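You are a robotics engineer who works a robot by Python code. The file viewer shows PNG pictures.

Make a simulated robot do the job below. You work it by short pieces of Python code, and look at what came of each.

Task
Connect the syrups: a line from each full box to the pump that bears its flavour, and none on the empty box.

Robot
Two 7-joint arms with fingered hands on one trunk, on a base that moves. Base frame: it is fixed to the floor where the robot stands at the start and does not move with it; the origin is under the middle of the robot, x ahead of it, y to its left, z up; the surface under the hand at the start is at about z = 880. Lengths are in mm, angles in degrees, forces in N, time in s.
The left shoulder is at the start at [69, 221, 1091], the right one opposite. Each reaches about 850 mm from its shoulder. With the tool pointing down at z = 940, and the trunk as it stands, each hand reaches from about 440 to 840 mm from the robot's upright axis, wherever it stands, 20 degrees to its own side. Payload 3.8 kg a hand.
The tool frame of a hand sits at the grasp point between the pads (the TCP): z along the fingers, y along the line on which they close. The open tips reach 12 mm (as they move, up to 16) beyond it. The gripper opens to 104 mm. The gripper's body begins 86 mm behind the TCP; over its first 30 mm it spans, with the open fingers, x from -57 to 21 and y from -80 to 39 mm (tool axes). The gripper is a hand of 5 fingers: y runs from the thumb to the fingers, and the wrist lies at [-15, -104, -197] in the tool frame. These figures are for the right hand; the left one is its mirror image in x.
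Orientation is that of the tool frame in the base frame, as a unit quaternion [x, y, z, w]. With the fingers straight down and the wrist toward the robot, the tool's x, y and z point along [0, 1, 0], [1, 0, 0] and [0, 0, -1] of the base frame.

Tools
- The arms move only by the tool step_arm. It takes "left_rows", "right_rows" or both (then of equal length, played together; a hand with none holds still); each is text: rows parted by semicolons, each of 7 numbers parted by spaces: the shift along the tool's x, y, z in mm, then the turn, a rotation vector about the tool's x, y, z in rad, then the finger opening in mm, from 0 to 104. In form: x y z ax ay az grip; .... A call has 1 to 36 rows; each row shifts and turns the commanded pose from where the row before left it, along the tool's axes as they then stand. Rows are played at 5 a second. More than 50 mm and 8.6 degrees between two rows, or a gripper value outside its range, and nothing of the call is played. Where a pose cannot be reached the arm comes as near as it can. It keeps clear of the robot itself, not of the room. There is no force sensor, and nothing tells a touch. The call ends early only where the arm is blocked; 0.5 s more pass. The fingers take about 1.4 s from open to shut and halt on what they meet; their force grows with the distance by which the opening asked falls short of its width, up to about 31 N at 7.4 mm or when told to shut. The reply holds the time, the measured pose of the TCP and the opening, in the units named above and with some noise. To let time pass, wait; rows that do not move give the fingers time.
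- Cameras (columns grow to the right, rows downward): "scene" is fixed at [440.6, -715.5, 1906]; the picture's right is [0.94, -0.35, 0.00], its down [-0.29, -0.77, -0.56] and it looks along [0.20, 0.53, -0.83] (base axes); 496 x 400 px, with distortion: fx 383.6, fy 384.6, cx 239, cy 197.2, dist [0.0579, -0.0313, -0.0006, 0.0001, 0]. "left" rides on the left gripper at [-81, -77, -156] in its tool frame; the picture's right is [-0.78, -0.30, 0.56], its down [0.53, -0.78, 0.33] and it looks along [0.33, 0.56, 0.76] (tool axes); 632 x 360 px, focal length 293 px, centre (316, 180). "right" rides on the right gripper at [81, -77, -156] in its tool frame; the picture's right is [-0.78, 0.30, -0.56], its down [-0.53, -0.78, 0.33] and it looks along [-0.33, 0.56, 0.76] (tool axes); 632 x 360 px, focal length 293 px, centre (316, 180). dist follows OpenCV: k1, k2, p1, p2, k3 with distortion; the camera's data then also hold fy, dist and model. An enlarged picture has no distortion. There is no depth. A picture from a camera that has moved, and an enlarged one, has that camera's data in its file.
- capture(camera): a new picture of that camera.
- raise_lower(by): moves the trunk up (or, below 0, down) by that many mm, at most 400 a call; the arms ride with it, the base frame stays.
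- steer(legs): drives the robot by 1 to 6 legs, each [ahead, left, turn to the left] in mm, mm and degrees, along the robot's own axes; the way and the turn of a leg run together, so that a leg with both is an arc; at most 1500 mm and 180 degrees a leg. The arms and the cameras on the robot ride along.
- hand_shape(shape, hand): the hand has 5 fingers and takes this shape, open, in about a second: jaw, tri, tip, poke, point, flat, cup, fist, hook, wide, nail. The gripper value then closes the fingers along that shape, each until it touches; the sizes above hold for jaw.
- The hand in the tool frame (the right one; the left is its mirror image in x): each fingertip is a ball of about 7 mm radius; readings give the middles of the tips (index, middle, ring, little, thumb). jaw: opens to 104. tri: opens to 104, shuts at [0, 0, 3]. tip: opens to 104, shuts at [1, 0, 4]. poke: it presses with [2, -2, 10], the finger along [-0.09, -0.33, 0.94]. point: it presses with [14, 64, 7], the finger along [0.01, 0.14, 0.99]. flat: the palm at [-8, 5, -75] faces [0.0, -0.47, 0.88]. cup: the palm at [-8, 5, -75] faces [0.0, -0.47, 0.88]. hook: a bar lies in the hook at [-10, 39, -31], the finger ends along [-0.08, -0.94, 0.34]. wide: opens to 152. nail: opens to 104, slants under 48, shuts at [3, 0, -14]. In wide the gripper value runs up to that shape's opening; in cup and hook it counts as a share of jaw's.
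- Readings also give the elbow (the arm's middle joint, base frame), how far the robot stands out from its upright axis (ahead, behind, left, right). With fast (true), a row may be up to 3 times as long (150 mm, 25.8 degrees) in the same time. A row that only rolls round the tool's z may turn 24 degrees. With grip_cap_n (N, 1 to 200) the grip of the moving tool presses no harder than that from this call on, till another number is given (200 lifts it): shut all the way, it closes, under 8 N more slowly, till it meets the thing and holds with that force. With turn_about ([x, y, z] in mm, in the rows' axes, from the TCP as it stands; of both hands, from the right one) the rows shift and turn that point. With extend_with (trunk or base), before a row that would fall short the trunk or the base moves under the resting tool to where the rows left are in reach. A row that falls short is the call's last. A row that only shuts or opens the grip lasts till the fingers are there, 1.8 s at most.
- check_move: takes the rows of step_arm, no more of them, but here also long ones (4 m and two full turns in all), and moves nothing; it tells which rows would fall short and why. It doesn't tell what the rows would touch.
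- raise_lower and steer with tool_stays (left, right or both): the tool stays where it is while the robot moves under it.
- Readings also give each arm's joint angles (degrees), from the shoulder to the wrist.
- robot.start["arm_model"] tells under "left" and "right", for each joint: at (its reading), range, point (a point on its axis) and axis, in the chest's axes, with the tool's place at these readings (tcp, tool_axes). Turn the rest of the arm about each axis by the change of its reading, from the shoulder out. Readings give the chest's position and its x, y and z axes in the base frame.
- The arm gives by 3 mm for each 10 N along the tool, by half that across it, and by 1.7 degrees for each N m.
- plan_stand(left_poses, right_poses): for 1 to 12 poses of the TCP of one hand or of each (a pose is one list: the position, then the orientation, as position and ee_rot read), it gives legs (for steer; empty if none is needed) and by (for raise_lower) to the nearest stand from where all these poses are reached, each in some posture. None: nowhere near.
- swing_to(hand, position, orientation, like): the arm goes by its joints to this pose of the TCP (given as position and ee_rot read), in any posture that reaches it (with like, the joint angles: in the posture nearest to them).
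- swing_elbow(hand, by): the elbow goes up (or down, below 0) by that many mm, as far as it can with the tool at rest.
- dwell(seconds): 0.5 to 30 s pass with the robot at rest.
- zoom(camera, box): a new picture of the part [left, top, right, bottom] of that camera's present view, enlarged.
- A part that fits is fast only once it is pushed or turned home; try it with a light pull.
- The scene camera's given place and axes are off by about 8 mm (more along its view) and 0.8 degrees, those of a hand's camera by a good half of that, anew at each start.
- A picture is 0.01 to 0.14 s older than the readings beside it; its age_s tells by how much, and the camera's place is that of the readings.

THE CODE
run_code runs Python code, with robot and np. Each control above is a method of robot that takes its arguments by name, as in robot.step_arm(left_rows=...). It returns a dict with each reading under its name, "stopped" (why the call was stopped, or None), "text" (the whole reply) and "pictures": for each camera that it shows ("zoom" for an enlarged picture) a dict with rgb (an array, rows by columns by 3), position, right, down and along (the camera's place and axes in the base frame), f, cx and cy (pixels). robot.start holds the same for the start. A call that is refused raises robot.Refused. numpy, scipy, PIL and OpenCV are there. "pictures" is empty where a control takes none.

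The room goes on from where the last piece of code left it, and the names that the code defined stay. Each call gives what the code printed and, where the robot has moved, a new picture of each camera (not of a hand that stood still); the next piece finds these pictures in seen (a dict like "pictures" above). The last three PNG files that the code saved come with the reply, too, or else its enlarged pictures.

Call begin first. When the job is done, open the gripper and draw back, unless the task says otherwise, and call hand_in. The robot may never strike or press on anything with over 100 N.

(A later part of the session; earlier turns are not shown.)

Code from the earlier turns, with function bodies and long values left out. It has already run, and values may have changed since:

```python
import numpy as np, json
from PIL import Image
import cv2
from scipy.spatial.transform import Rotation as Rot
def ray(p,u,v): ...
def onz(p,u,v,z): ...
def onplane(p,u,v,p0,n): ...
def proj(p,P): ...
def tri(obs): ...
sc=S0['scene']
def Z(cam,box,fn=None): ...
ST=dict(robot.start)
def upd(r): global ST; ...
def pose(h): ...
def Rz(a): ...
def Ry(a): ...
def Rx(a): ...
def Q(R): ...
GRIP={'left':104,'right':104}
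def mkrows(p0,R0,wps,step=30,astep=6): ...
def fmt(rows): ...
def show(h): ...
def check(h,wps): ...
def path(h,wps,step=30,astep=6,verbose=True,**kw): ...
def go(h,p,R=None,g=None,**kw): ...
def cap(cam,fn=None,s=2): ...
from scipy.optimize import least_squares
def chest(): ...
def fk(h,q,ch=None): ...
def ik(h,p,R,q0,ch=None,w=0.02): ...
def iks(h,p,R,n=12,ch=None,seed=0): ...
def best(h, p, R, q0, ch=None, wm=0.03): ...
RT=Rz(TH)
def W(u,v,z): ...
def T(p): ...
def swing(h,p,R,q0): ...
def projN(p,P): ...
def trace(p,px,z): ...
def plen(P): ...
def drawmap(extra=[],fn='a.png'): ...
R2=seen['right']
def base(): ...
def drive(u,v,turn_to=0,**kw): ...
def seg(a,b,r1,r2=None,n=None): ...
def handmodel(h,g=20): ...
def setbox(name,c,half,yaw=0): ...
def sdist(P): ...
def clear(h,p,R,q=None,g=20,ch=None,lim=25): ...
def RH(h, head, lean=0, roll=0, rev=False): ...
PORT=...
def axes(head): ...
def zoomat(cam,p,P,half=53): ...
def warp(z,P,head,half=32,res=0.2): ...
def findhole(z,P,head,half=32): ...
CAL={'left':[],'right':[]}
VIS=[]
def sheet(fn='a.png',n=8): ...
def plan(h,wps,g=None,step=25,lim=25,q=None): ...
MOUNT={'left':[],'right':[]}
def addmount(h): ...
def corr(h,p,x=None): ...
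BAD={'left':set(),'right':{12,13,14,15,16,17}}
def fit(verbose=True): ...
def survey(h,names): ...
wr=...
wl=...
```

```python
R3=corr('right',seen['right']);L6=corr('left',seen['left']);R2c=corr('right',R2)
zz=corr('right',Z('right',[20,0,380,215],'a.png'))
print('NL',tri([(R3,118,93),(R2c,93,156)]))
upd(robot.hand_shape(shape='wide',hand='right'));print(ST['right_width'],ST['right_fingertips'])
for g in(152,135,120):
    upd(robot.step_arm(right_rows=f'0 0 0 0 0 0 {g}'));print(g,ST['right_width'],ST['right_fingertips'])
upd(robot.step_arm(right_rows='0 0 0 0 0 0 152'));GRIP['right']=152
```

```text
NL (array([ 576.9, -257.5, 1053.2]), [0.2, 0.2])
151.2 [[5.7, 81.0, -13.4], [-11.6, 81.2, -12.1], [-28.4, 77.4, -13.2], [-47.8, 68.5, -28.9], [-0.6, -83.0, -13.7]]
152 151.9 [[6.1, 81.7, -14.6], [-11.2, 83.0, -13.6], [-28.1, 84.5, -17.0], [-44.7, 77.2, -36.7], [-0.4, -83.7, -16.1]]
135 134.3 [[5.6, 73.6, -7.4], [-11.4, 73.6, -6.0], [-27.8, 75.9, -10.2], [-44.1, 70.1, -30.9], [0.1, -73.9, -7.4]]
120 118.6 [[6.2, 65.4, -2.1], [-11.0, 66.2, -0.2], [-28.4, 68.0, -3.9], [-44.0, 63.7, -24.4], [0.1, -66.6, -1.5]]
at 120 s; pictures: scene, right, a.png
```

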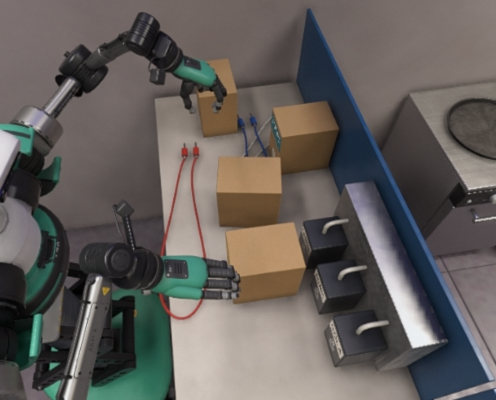

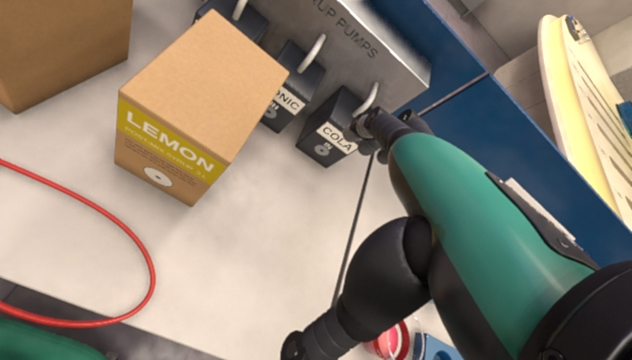

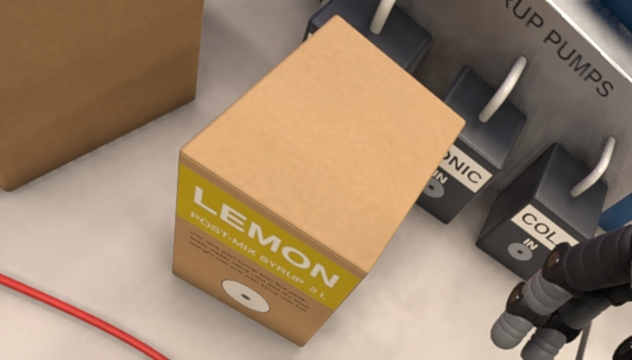

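```python
def boxcorner(par,key,dims=(170,120,190),z0=880):
    u,v,yaw=par[:3];s={'N':-1,'F':1}[key[1]],{'L':1,'R':-1}[key[2]]
    return RT@(np.array([u,v,z0+(dims[2] if key[0]=='t' else 0)])+Rz(yaw)@np.array([s[0]*dims[0]/2,s[1]*dims[1]/2,0]))
obs=[(zz,'tNL',179,151),(zz,'tNR',364,275),(zz,'tFR',466,123),(zz,'tFL',336,15),(zz,'bNL',173,273),(zz,'bNR',303,347),(R2c,'tNL',93,155),(R2c,'tFL',182,68),(R2c,'tFR',255,120),(R2c,'bNR',168,238),(R2c,'bNL',95,201),(L6,'tFL',522,23),(L6,'bFL',525,109)]
def f(x): return np.concatenate([(proj(p,boxcorner(x,k,x[3:6],x[6]))-[u,v])/p['f']*400 for p,k,u,v in obs]+[(boxcorner(x,'bNL',x[3:6],x[6])+boxcorner(x,'bNR',x[3:6],x[6]))[:2]/2-PORT['lemon'][0][:2]])
s=least_squares(f,[695,-212,0,170,120,190,880]);print(s.x,s.fun)
LEM0=s.x.copy()
```

```text
[ 693.8 -211.2   -1.7  173.3  122.   185.1  885.7] [ 0.6 -1.   1.9 -2.  -0.6 -1.3  1.  -0.4 -0.8 -0.7 -1.2 -0.4 -1.4  1.1  1.5  0.2 -0.   1.6 -0.2  3.   0.6  1.8  0.5  3.1 -0.3 -1.9  1.3 -0.2]
at 120 s; pictures: none, as the robot has not moved
```

```python
setbox('lemon',(694,-211,977),(87,61,95),-1.7);setbox('cola',(700,18.5,977),(87,61,95),-10.5);setbox('tonic',(908,197,977),(87,61,95))
for k,v in dict(cola=-423,tonic=-293.6,lemon=-164).items(): setbox('p'+k,(875,v,942),(51,46,62))
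w=[(W(700,-420,1300),RH('right',25,70,20))]
plan('right',w,g=120,lim=40);print(check('right',w))
```

```text
wp [ 700. -420. 1300.] q [113.  67. -79. 113.  57. -74. 150.] e 0.0 elb [ 280. -642. 1256.]
 near: {}
every row is in reach
right fingertips at the last pose, as now bent (base frame): [[615.0, -628.0, 1283.0], [610.0, -624.0, 1267.0], [600.0, -622.0, 1253.0], [572.0, -620.0, 1246.0], [575.0, -474.0, 1334.0]]
at 120 s; pictures: scene
```

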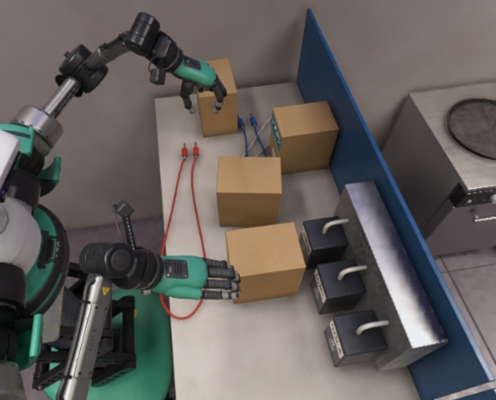

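```python
w=[(W(700,-380,1300),RH('right',25,70,20),122)]
path('right',w);upd(robot.dwell(seconds=0.6))
def profile(h='right',cam='scene'):
    p,R=pose(h);c=proj(sc,p+R@np.array([0,-20,-50]))
    z=Z('scene',[c[0]-85,min(c[1]-68,400-136),c[0]+85,min(c[1]+68,400)])
    ys,zs=np.meshgrid(np.arange(-140,110,0.5),np.arange(-170,30,0.5))
    G=p+ys[...,None]*R[:,1]+zs[...,None]*R[:,2];mx,my=projN(z,G);im=cv2.remap(z['rgb'],mx,my,cv2.INTER_LINEAR)
    im=np.clip(im*1.5,0,255).astype(np.uint8)
    for y in range(-140,110,20): cv2.line(im,(2*(y+140),0),(2*(y+140),400),(90,90,160) if y else (255,0,0),1)
    for zz_ in range(-160,30,20): cv2.line(im,(0,2*(zz_+170)),(500,2*(zz_+170)),(90,90,160) if zz_ else (255,0,0),1)
    for t in ST[h+'_fingertips']: cv2.circle(im,(int(2*(t[1]+140)),int(2*(t[2]+170))),14,(255,255,0),1)
    return im
a=profile()
upd(robot.hand_shape(shape='tri',hand='right'));upd(robot.step_arm(right_rows='0 0 0 0 0 0 20'));GRIP['right']=20
b=profile()
Image.fromarray(np.hstack([a,b])).save('a.png')
```

```text
err [-1.3 -0.3  0.4] 0.5
right p [ 614.2 -505.8 1300.4] x [0.41, -0.23, 0.89] y [0.22, -0.91, -0.34] z [0.89, 0.34, -0.32] w 121.9 elb [179.8, -673.0, 1257.5] q [114.7, 61.4, -79.9, 113.8, 55.8, -78.9, 154.7] t 124.2
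at 128 s; pictures: scene, right, a.png
```

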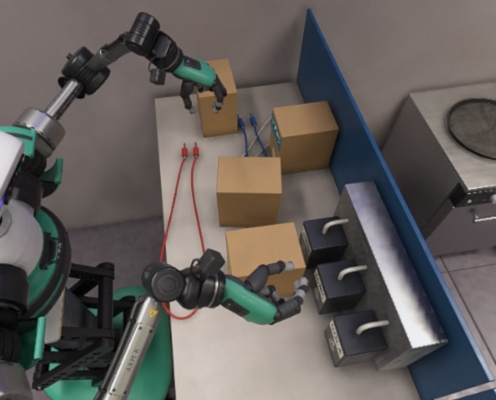

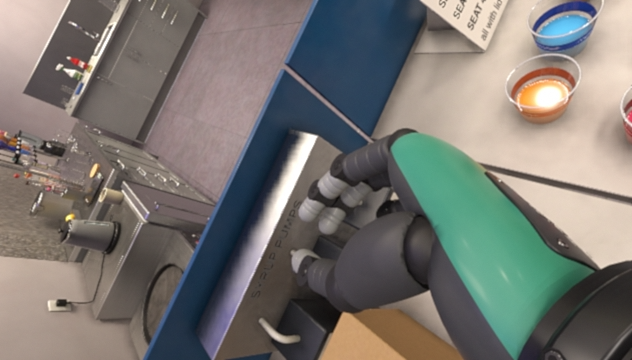

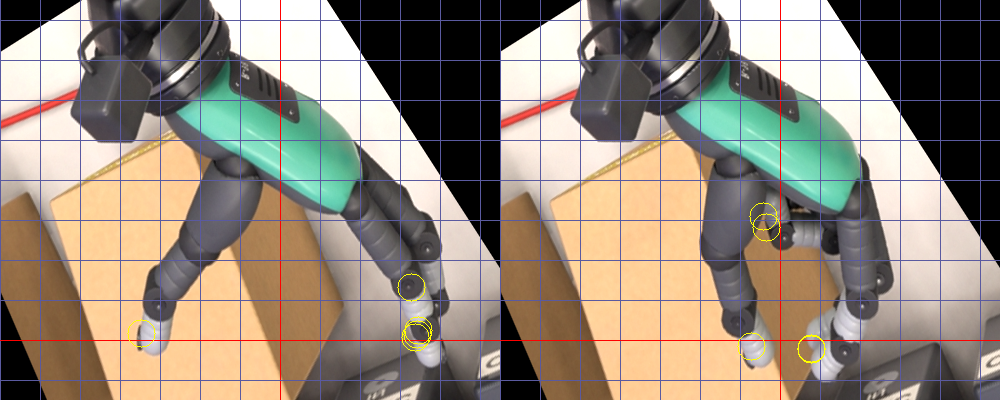

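```python
upd(robot.hand_shape(shape='wide',hand='right'));GRIP['right']=152
Rb=RH('right',180-1.7,-8,0)
w=[(W(660,-330,1250),RH('right',90,0,0)),(W(692,-211,1150),Rb),(W(692,-211,1100),Rb)]
plan('right',w+[(W(692,-211,1054),Rb),(W(660,-480,1060),Rb)],g=130,lim=40);print(check('right',w+[(W(692,-211,1054),Rb),(W(660,-480,1060),Rb)]))
path('right',w);upd(robot.dwell(seconds=0.6));show('right')
```

```text
wp [ 660. -330. 1250.] q [122.  44. -84.  91.  83. -89.  47.] e 0.0 elb [ 356. -566. 1308.]
 wp [ 692. -211. 1150.] q [101.  27. -73.  67. 109. -79. -49.] e 0.0 elb [ 421. -492. 1237.]
 wp [ 692. -211. 1100.] q [ 96.  29. -75.  71. 108. -75. -50.] e 0.0 elb [ 419. -503. 1213.]
 wp [ 692. -211. 1054.] q [ 92.  30. -76.  73. 106. -70. -51.] e 0.0 elb [ 417. -509. 1192.]
 wp [ 660. -480. 1060.] q [ 88.  59. -70.  73. 116. -86. -76.] e 0.0 elb [ 324. -622. 1190.]
 near: {'lemon': (-29, ('hand', [9.0, 71.0, 4.0]), [686.0, -265.0, 1055.0])}
every row is in reach
right fingertips at the last pose, as now bent (base frame): [[568.0, -516.0, 1073.0], [585.0, -518.0, 1074.0], [600.0, -529.0, 1076.0], [615.0, -536.0, 1098.0], [538.0, -677.0, 1075.0]]
err [-2.3 -0.4  1.1] 0.4
right p [ 637.3 -338.4 1101.1] x [-0.97, 0.21, -0.14] y [0.21, 0.98, -0.0] z [0.13, -0.03, -0.99] w 151.4 elb [315.4, -572.7, 1211.9] q [96.9, 29.7, -75.0, 71.6, 108.5, -74.8, -49.3] t 136.0
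right p [ 637.3 -338.4 1101.4] x [-0.97, 0.21, -0.14] y [0.22, 0.98, 0.0] z [0.13, -0.03, -0.99] w 151.4 elb [313.5, -575.6, 1213.8] q [96.9, 29.7, -75.0, 71.6, 108.5, -74.8, -49.3] t 136.6
at 137 s; pictures: scene, right
```

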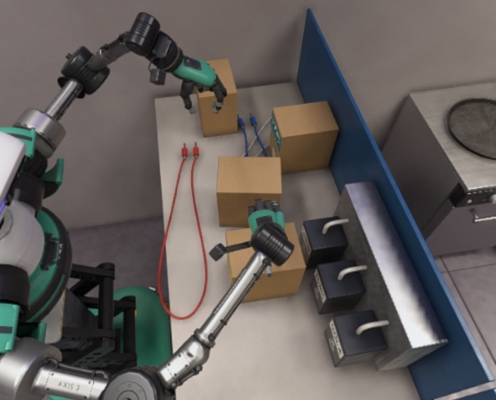

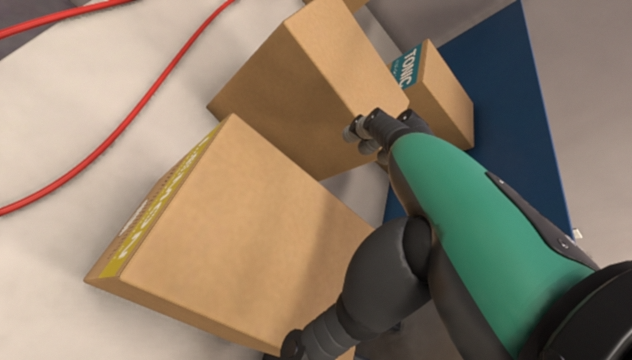

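```python
R4=corr('right',cap('right'))
obs+= [(R4,'tNL',233,113),(R4,'tNR',118,278),(R4,'bNR',84,280)]
s=least_squares(f,LEM0);print(s.x,s.x[5]+s.x[6],s.fun[-8:]);LEM0=s.x.copy()
top=LEM0[5]+LEM0[6]
go('right',W(LEM0[0],LEM0[1],top-15),Rb,step=10);upd(robot.dwell(seconds=0.5))
show('right')
upd(robot.step_arm(right_rows='0 0 0 0 0 0 130; 0 0 0 0 0 0 105; 0 0 0 0 0 0 105'));GRIP['right']=105
show('right');print(ST['right_fingertips'])
```

```text
[ 694.4 -211.4   -1.6  173.3  122.5  185.2  884.9] 1070.030725059907 [-0.2 -0.3  0.5 -1.6 -2.   0.9  1.9 -0.5]
err [-0.3 -0.3 -1. ] 0.3
right p [ 641.6 -339.2 1054. ] x [-0.97, 0.21, -0.13] y [0.22, 0.98, 0.0] z [0.13, -0.03, -0.99] w 151.4 elb [313.9, -577.3, 1195.5] q [92.5, 30.3, -76.7, 72.1, 107.2, -70.6, -51.7] t 138.0
right p [ 641.3 -338.7 1053.8] x [-0.97, 0.21, -0.14] y [0.22, 0.98, 0.0] z [0.13, -0.03, -0.99] w 151.4 elb [313.9, -577.3, 1195.5] q [92.4, 30.3, -76.7, 72.2, 107.1, -70.6, -51.7] t 138.5
right p [ 641.4 -339.4 1056.5] x [-0.97, 0.21, -0.13] y [0.21, 0.98, 0.0] z [0.13, -0.03, -0.99] w 124.7 elb [313.9, -577.3, 1195.5] q [92.4, 30.2, -76.6, 72.1, 107.3, -70.6, -51.8] t 140.4
[[6.0, 70.1, -3.7], [-10.7, 69.5, -1.7], [-27.1, 67.7, -3.3], [-43.1, 61.0, -22.8], [0.3, -69.8, -4.4]]
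at 140 s; pictures: scene, right
```

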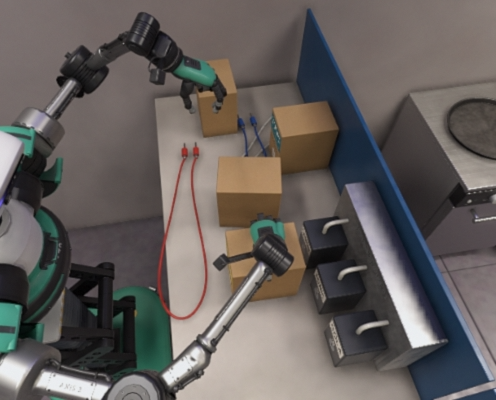

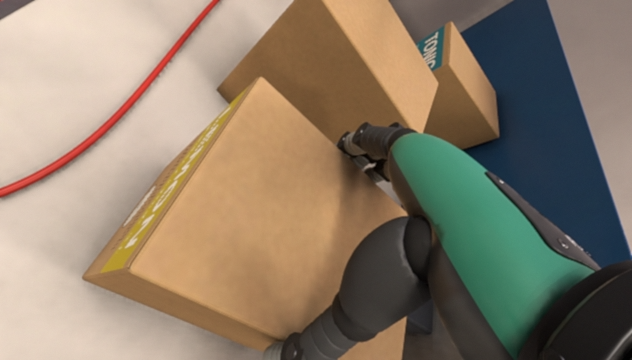

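```python
def rel(h,dT,g=None,n=1,rot=None,wait=0,**kw):
    # relative move of the commanded pose; dT in table axes, rot = rotation vector (deg) in table axes
    if g is not None: GRIP[h]=g
    p,R=pose(h);R1=R if rot is None else Rot.from_rotvec(np.radians(RT@np.array(rot,float))).as_matrix()@R
    d=RT@np.array(dT,float);rv=Rot.from_matrix(R.T@R1).as_rotvec()/n;rows=[]
    for i in range(n):
        rows.append(list(R.T@d/n)+list(rv)+[GRIP[h]]);R=R@Rot.from_rotvec(rv).as_matrix()
    rows+=[[0]*6+[GRIP[h]]]*wait
    r=upd(robot.step_arm(**{h+'_rows':fmt(rows)},**kw))
    if r['stopped']:print('STOPPED',r['stopped'])
    return r
def brief(h):
    p,R=pose(h);print(h,T(p),'w',ST[h+'_width'],'t',ST['time_s'])
ims=[]
for k in range(3):
    rel('right',[0,0,5],n=2,wait=2);brief('right')
    ims.append(Z('scene',[215,215,315,315])['rgb'])
Image.fromarray(np.hstack(ims)).save('a.png')
print(ST['right_fingertips'])
```

```text
right [ 694.3 -211.1 1056.9] w 123.1 t 141.7
right [ 694.  -211.1 1059.2] w 120.6 t 143.0
right [ 694.7 -210.3 1059.1] w 120.5 t 144.0
[[6.6, 67.1, -2.6], [-10.3, 65.9, -0.5], [-27.1, 65.9, -3.4], [-43.1, 61.0, -22.8], [2.9, -70.2, -3.3]]
at 144 s; pictures: scene, right, a.png
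```

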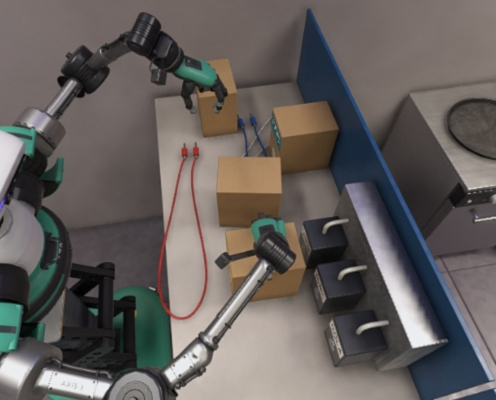

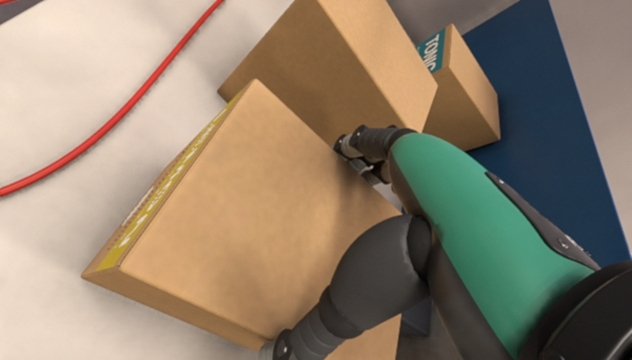

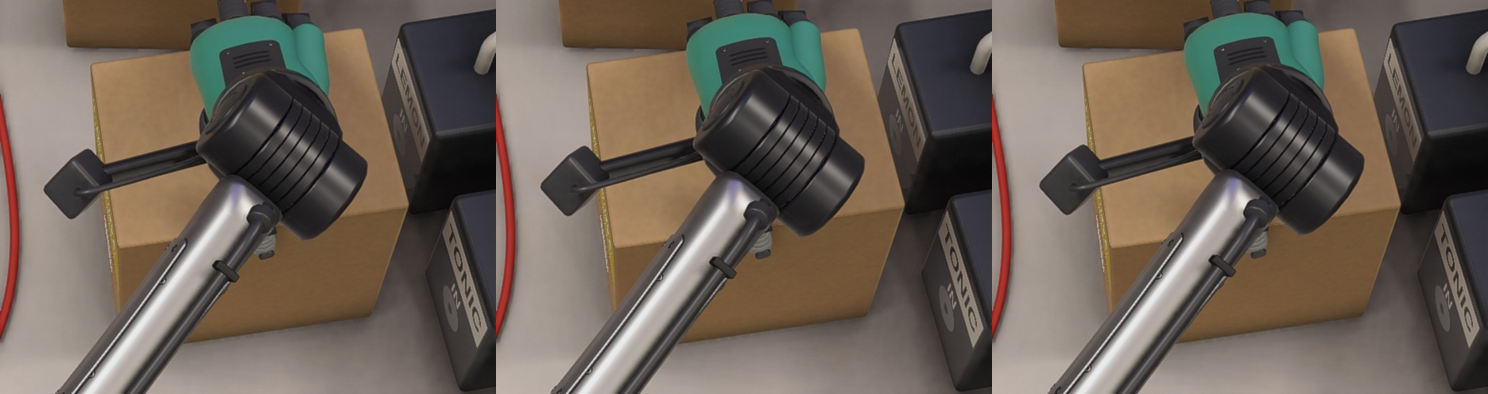

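```python
rel('right',[0,0,6],n=2,wait=4);brief('right');show('right')
print(ST['right_fingertips'])
z=Z('scene',[215,215,315,315],'a.png')
```

```text
right [ 697.9 -211.7 1061.2] w 120.4 t 145.3
right p [ 645.3 -339.9 1061.2] x [-0.97, 0.2, -0.12] y [0.21, 0.98, -0.01] z [0.12, -0.03, -0.99] w 120.4 elb [316.2, -573.0, 1198.7] q [93.0, 29.2, -76.1, 70.5, 107.3, -72.4, -52.1] t 145.3
[[6.6, 67.1, -2.6], [-10.3, 65.9, -0.5], [-27.1, 65.9, -3.4], [-43.1, 61.0, -22.8], [4.2, -69.2, -3.2]]
at 145 s; pictures: scene, a.png
```

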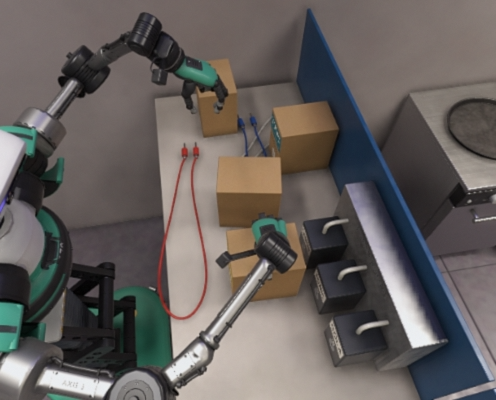

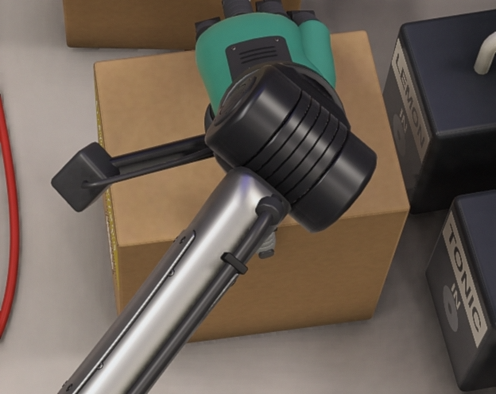

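```python
rel('right',[-22,0,3],n=4);brief('right')
rel('right',[0,-90,0],n=12,wait=1);brief('right');print(ST['right_fingertips'])
z=Z('scene',[200,215,330,345],'a.png')
```

```text
right [ 670.6 -209.2 1084.4] w 101.4 t 146.6
right [ 672.3 -299.8 1080.6] w 105.5 t 149.7
[[6.6, 59.9, 1.6], [-10.5, 58.5, 3.7], [-26.7, 60.1, 0.0], [-42.5, 54.8, -17.6], [-0.5, -60.6, 0.8]]
at 150 s; pictures: scene, right, left, a.png
```

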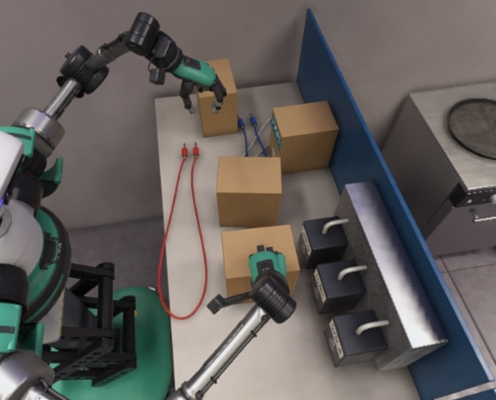

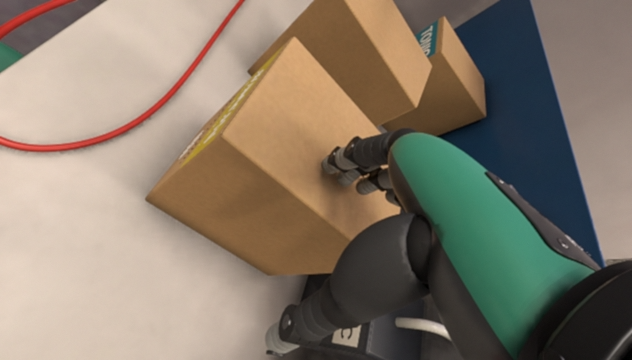

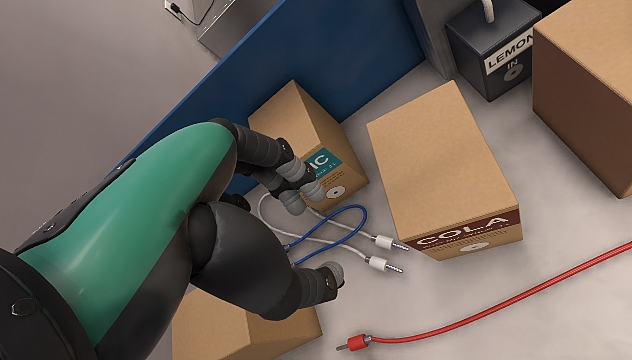

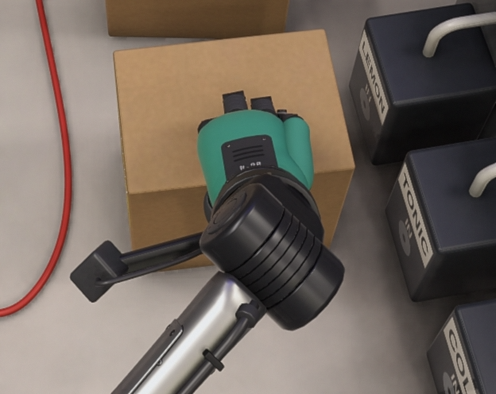

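```python
rel('right',[0,0,30],n=2,g=152)
go('right',W(680,-213,1110),Rb);upd(robot.dwell(seconds=0.6))
R5=corr('right',cap('right','a.png'));L7=corr('left',cap('left'))
DIM=LEM0[3:6].copy();Z0=LEM0[6]
```

```text
err [ 1.4 -4.7 -2.1] 0.3
right p [ 628.9 -342.4 1107.9] x [-0.97, 0.22, -0.14] y [0.22, 0.97, -0.0] z [0.14, -0.03, -0.99] w 152.0 elb [307.2, -582.1, 1213.5] q [96.9, 31.5, -74.7, 74.5, 108.1, -74.7, -47.6] t 151.7
at 152 s; pictures: scene, right, a.png
```

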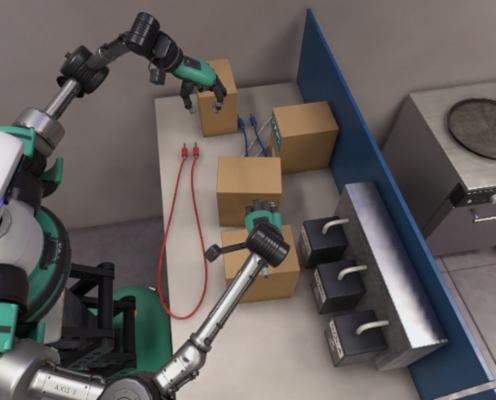

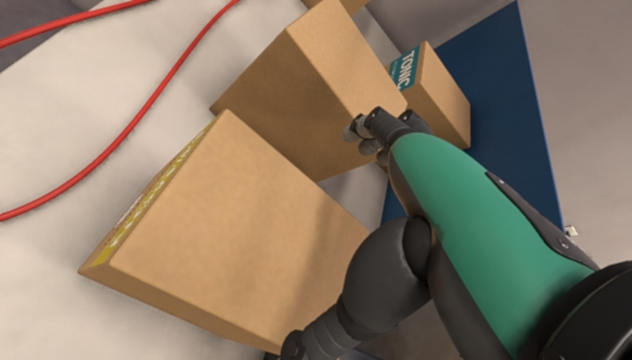

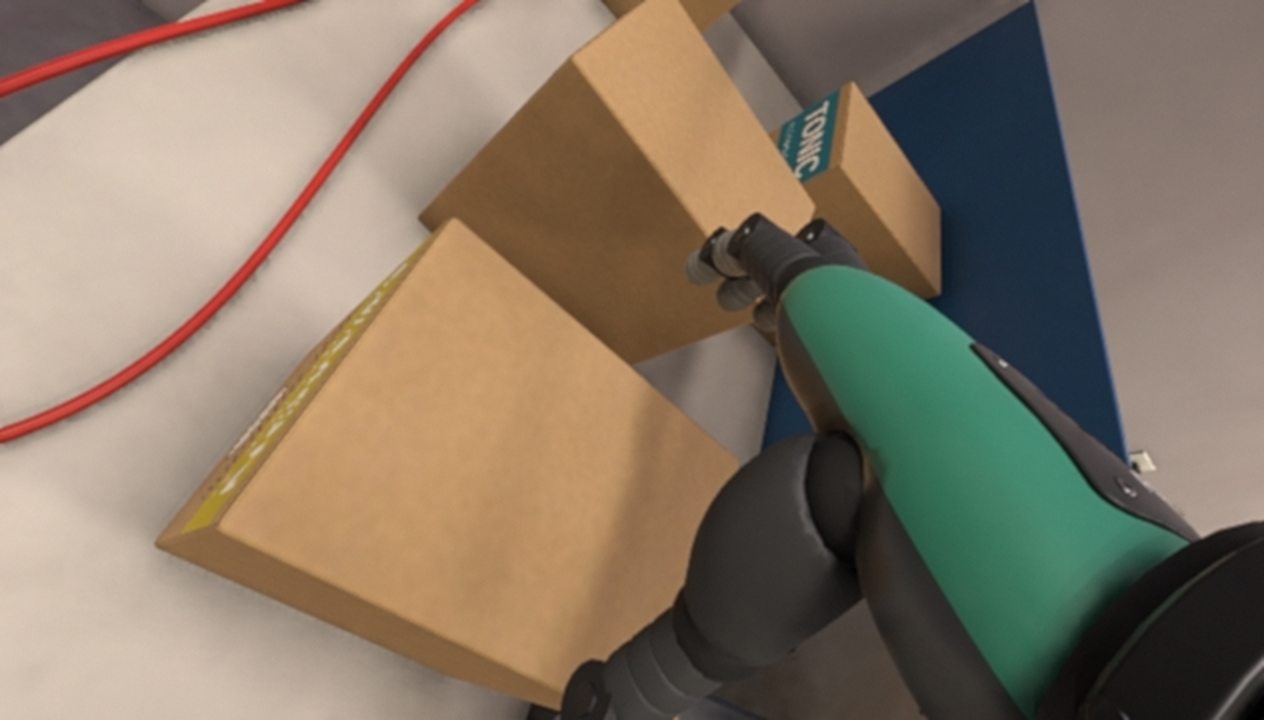

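```python
def fitbox(obs,x0):
    s=least_squares(lambda x:np.concatenate([(proj(p,boxcorner(x,k,DIM,Z0))-[u,v])/p['f']*400 for p,k,u,v in obs]),x0);print('box',s.x,s.fun);return s.x
LB=fitbox([(R5,'tNL',226.5,109),(R5,'tNR',109,263),(R5,'bNR',78,272)],LEM0[:3])
Rb=RH('right',180+LB[2],-6,0)
go('right',W(LB[0],LB[1],1075),Rb,verbose=False);upd(robot.dwell(seconds=0.5))
go('right',W(LB[0],LB[1],1052),Rb,step=8);upd(robot.dwell(seconds=0.5));brief('right')
upd(robot.step_arm(right_rows='0 0 0 0 0 0 130; 0 0 0 0 0 0 105; 0 0 0 0 0 0 105'));GRIP['right']=105
brief('right')
rel('right',[0,0,7],n=2,wait=2);brief('right');print(ST['right_fingertips'])
a=cap('right');b=cap('left')
rel('right',[-4,-30,0],n=6,wait=2);brief('right');print(ST['right_fingertips'])
a2=cap('right');b2=cap('left')
Image.fromarray(np.vstack([np.hstack([a['rgb'],a2['rgb']]),np.hstack([b['rgb'],b2['rgb']])])).save('a.png')
```

```text
box [ 681.5 -213.5   -3.1] [ 1.  -1.1  0.2  0.2 -0.8  0.8]
err [-1.1 -0.5  0. ] 0.1
right p [ 627.7 -339.  1052. ] x [-0.96, 0.24, -0.11] y [0.24, 0.97, 0.0] z [0.1, -0.02, -0.99] w 152.0 elb [304.5, -585.9, 1194.6] q [91.9, 32.3, -76.9, 75.9, 106.8, -70.0, -47.8] t 154.7
right [ 680.  -213.6 1053.6] w 152.0 t 155.2
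right [ 681.5 -215.8 1053.3] w 127.3 t 157.9
right [ 681.7 -214.4 1054.6] w 125.4 t 159.2
[[6.1, 68.7, -3.3], [-10.0, 68.8, -2.1], [-26.7, 68.1, -5.4], [-42.8, 63.0, -23.2], [0.7, -68.0, -3.8]]
right [ 676.5 -239.2 1055.2] w 125.4 t 161.0
[[4.8, 69.7, -4.9], [-10.7, 69.0, -3.6], [-28.0, 68.8, -5.3], [-42.8, 63.0, -23.2], [1.5, -65.8, -3.1]]
at 161 s; pictures: scene, right, a.png
```

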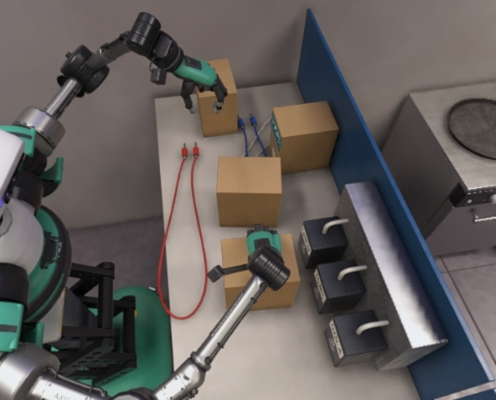

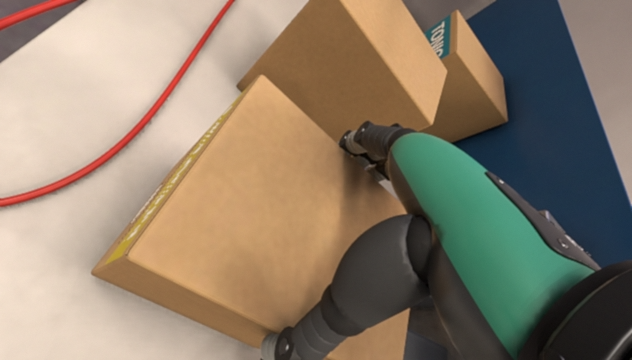

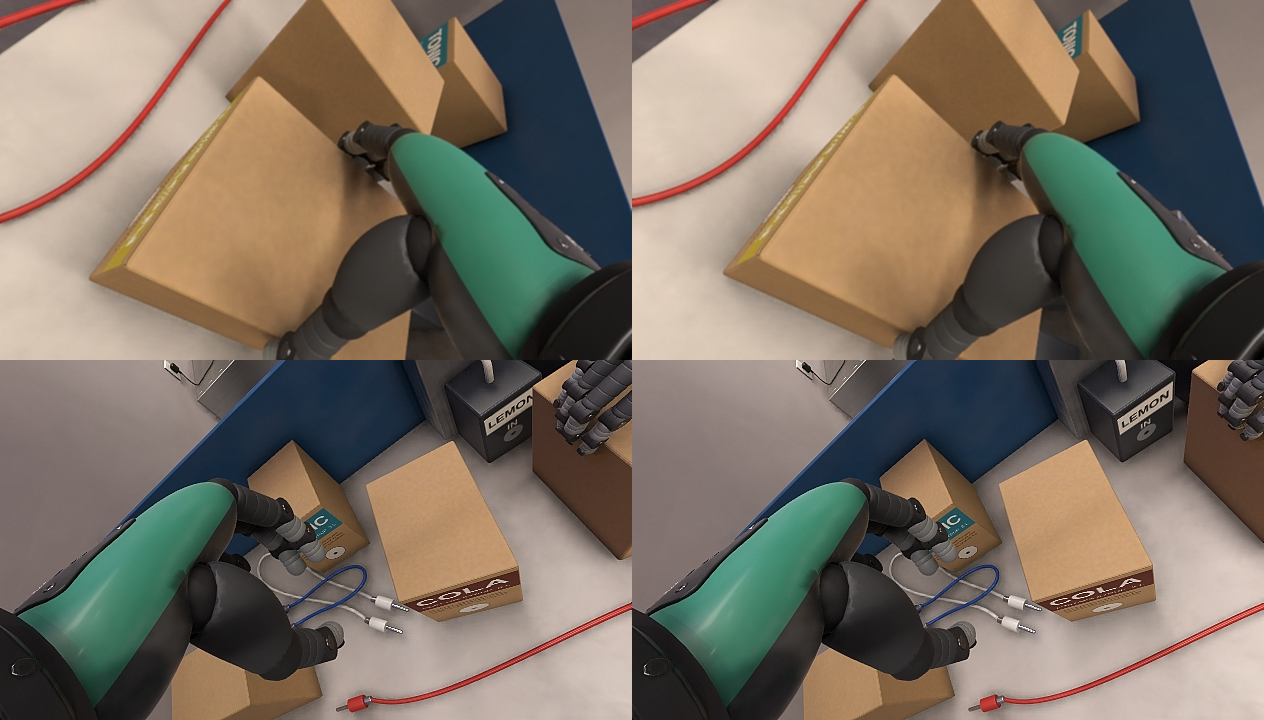

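```python
rel('right',[0,-50,0],n=10,wait=2);brief('right');print(ST['right_fingertips'])
a3=cap('right');b3=cap('left')
Image.fromarray(np.vstack([np.hstack([a2['rgb'],a3['rgb']]),np.hstack([b2['rgb'],b3['rgb']])])).save('a.png')
```

```text
right [ 676.5 -288.4 1056.6] w 125.1 t 163.4
[[6.3, 69.9, -5.3], [-11.6, 68.8, -2.3], [-27.4, 69.4, -4.6], [-42.8, 63.0, -23.2], [-0.5, -66.1, -2.8]]
at 163 s; pictures: scene, right, a.png
```

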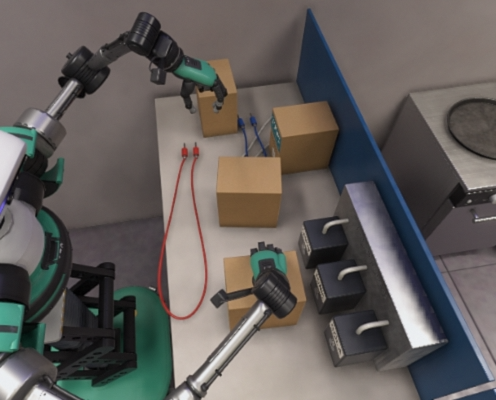

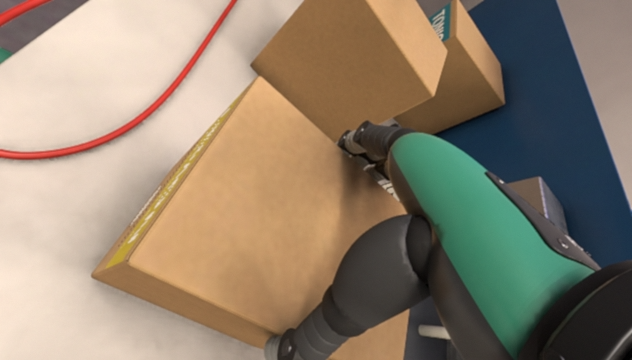

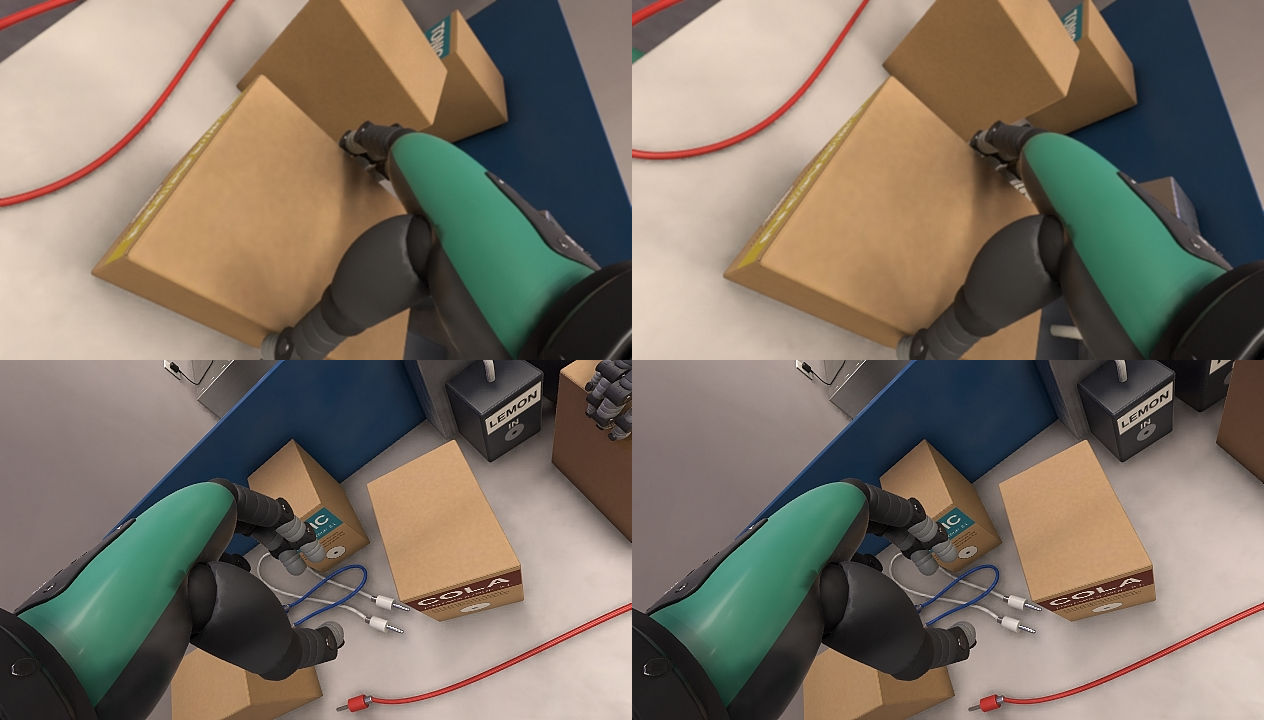

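```python
for k in range(4):
    rel('right',[-2,-47,0],n=9);brief('right')
    if ST['right_width']<118: break
a3=cap('right')
```

```text
right [ 674.5 -333.8 1056.6] w 124.5 t 165.7
right [ 672.6 -381.  1057.8] w 123.8 t 167.9
right [ 670.2 -427.7 1056.3] w 123.8 t 170.0
right [ 667.7 -475.1 1057.7] w 123.8 t 172.2
at 172 s; pictures: scene, right
```

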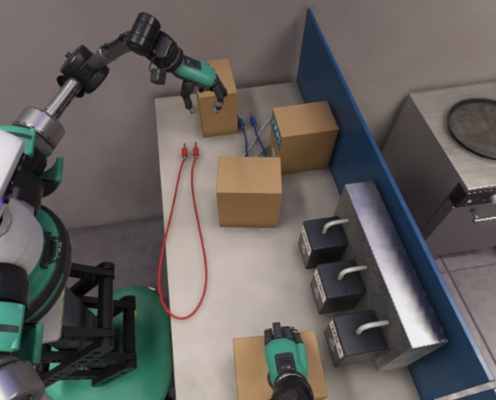

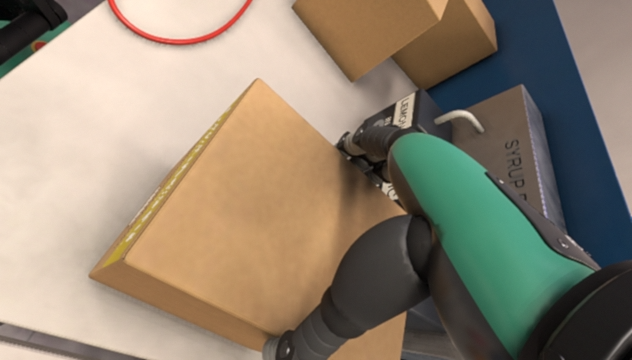

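```python
rel('right',[0,5,-6],n=2,wait=1);brief('right')
upd(robot.step_arm(right_rows='0 0 0 0 0 0 135; 0 0 0 0 0 0 152'));GRIP['right']=152
rel('right',[0,0,70],n=4,wait=2);brief('right')
R6=corr('right',cap('right','a.png'))
```

```text
right [ 667.4 -474.5 1057.3] w 124.9 t 173.0
right [ 668.  -476.5 1126.6] w 151.8 t 176.1
at 176 s; pictures: scene, right, a.png
```

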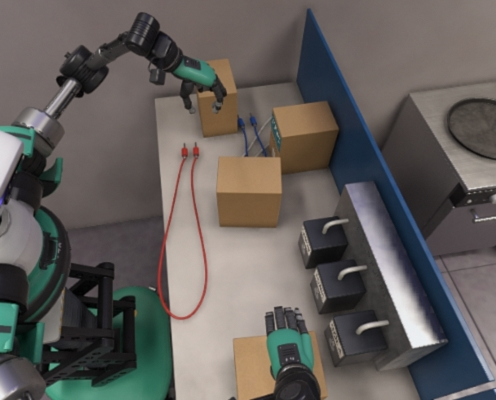

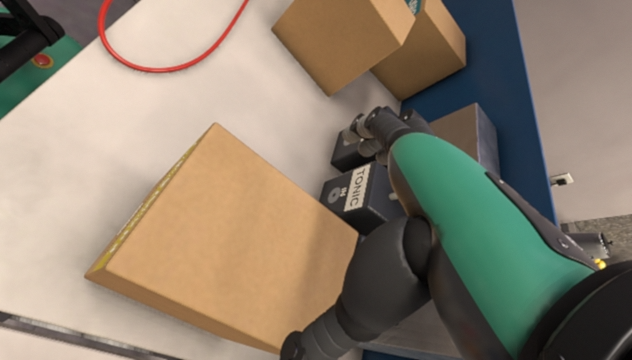

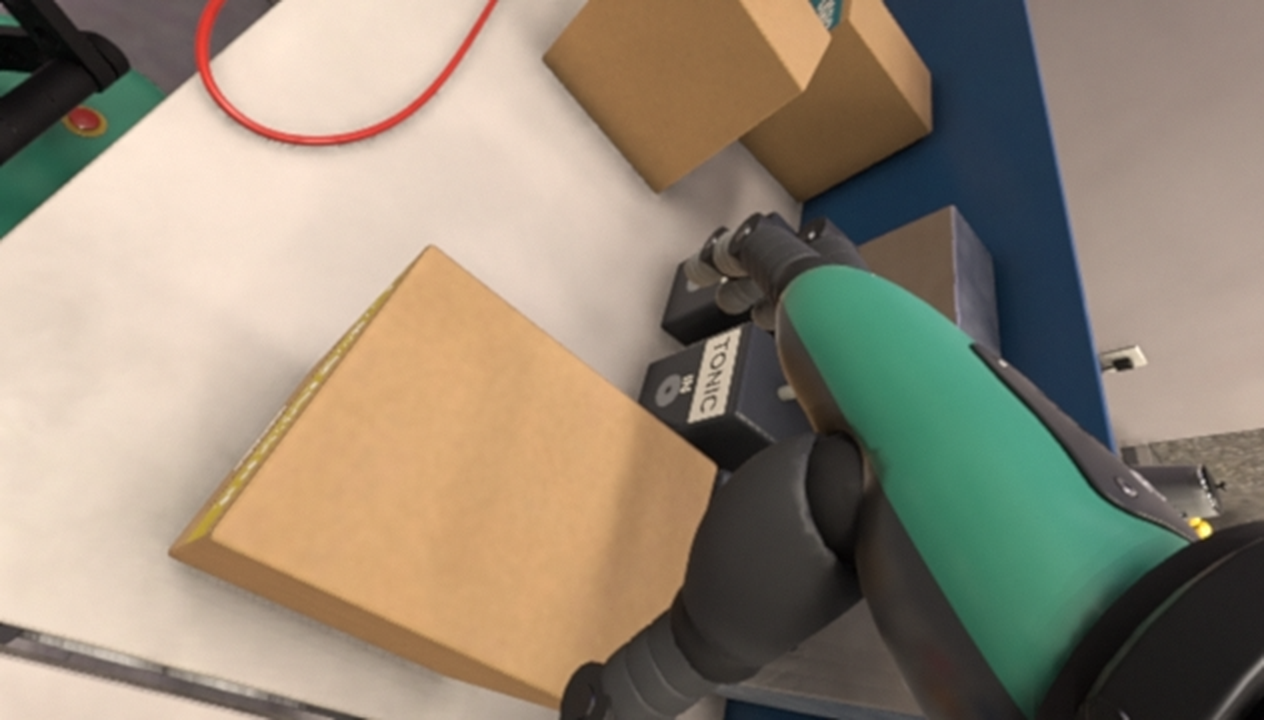

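```python
LB=fitbox([(R6,'tNL',216,122),(R6,'tNR',105,268),(R6,'bNR',84,276),(R6,'tFL',359,233)],[668,-476,-3])
setbox('lemon',(LB[0],LB[1],977),(87,61,95),LB[2])
go('right',W(620,-400,1220),RH('right',100,0,0),verbose=False)
upd(robot.hand_shape(shape='tri',hand='right'));GRIP['right']=45;upd(robot.step_arm(right_rows='0 0 0 0 0 0 45'))
survey('right',['plemon','ptonic'])
upd(robot.hand_shape(shape='tip',hand='left'));GRIP['left']=30
w=[(W(700,290,1150),RH('left',-90,0,0)),(W(730,235,1020),RH('left',-90,0,0))]
plan('left',w,lim=40)
path('left',w[:1]);upd(robot.dwell(seconds=0.6));La=corr('left',cap('left','a.png'))
```

```text
box [ 669.3 -474.2   -4.4] [ 0.3 -0.4  0.6 -0.6 -0.8  1.5 -0.8  0.2]
 wp [ 700.  290. 1150.] q [ 96.  65. -64.  73.  78. -78.   6.] e 0.0 elb [ 295.  310. 1212.]
 wp [ 730.  235. 1020.] q [ 83.  63. -70.  80.  73. -62.  17.] e 0.0 elb [ 304.  304. 1175.]
 near: {'tonic': (38, ('hand', [-9.0, 43.0, -22.0]), [730.0, 235.0, 1020.0])}
err [-3.8  4.9  0. ] 0.3
left p [ 738.4  157.3 1150. ] x [0.19, 0.98, 0.0] y [0.98, -0.19, -0.0] z [0.0, 0.0, -1.0] w 28.7 elb [346.1, 252.0, 1212.3] q [94.5, 65.6, -62.9, 73.8, 78.0, -78.5, 5.3] t 185.1
at 186 s; pictures: scene, right, left, a.png
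```

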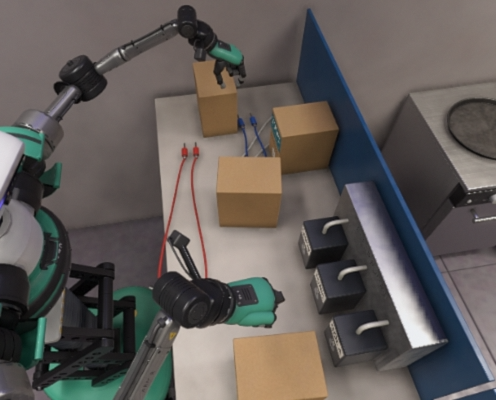

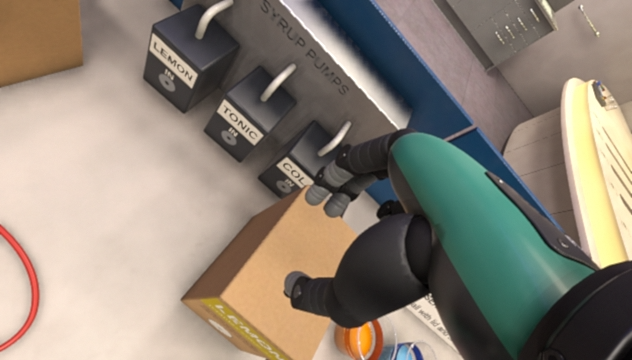

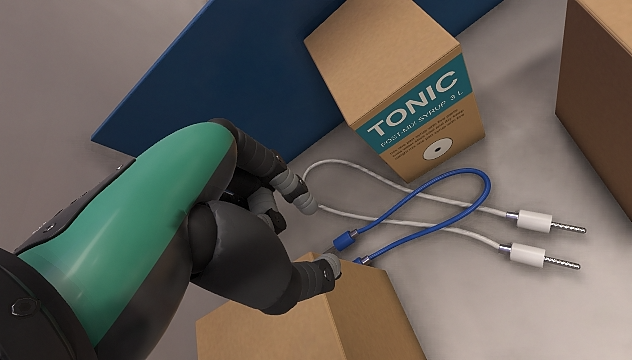

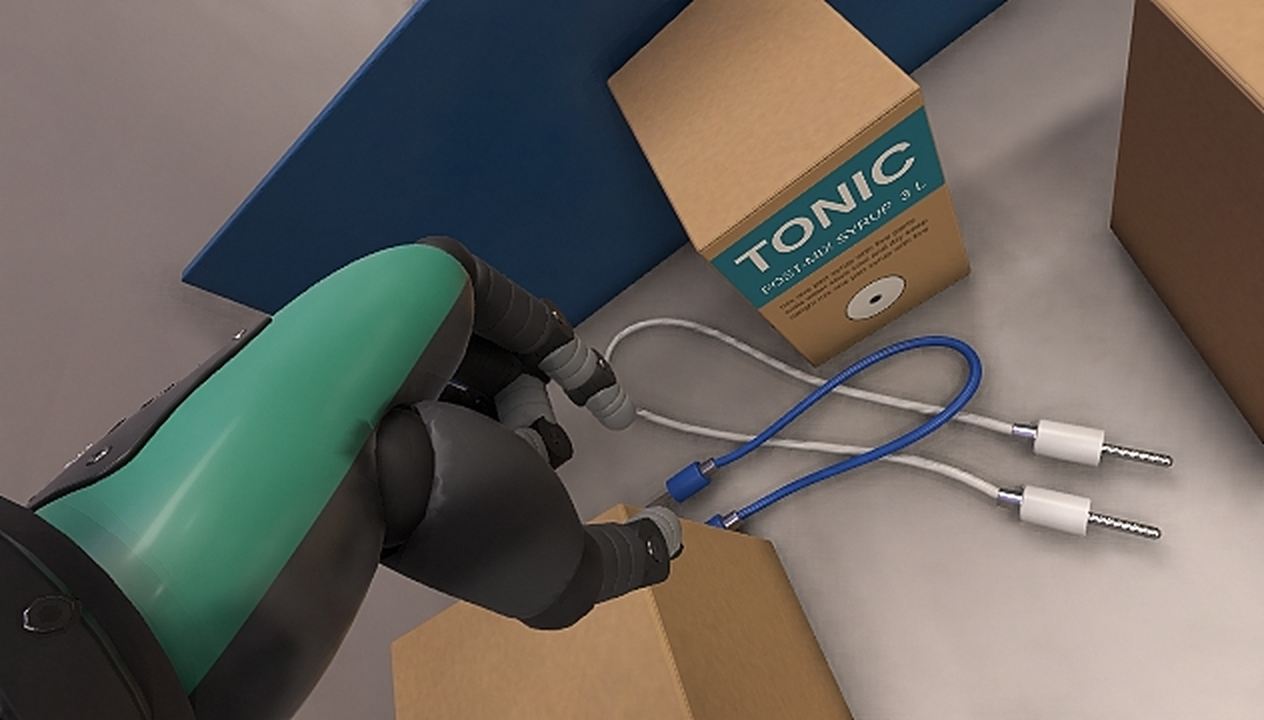

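```python
za=corr('left',Z('left',[320,140,600,300]));survey('left',['tonic'])
go('left',W(590,270,1130),RH('left',-90,0,0),verbose=False);upd(robot.dwell(seconds=0.8))
Lb=corr('left',cap('left'));c=proj(Lb,W(730,230,890))
zb=corr('left',Z('left',[c[0]-140,c[1]-80,c[0]+140,c[1]+80]));survey('left',['tonic'])
Image.fromarray(np.vstack([za['rgb'],zb['rgb']])).save('a.png')
from scipy import ndimage as ndi
def cmask(p,col):
    a=p['rgb'].astype(float);r,g,b=a[...,0],a[...,1],a[...,2]
    if col=='blue': return (b>r*1.35+8)&(b>g*1.25+5)
    if col=='red': return (r>g*1.7+10)&(r>b*1.7+10)
def hosedepth(pa,pb,col,px,zs=np.arange(878,925,0.5)):
    da=ndi.distance_transform_edt(cmask(pa,col));db=ndi.gaussian_filter(ndi.distance_transform_edt(cmask(pb,col)),1)
    da=ndi.gaussian_filter(da,1)
    for u,v in px:
        w=da[v-6:v+7,u-6:u+7];j,i=np.unravel_index((w-0.1*np.hypot(*np.mgrid[-6:7,-6:7])).argmax(),w.shape);u2,v2=u-6+i,v-6+j
        P=np.array([onz(pa,u2,v2,z) for z in zs]);mx,my=projN(pb,P);sc_=ndi.map_coordinates(db,[my,mx],order=1)
        wgt=np.clip(sc_-0.6*sc_.max(),0,None);print((u2,v2),T((P*wgt[:,None]).sum(0)/max(wgt.sum(),1e-9)),round(sc_.max(),1),round(w.max(),1))
```

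```text
at 188 s; pictures: scene, left, a.png
```

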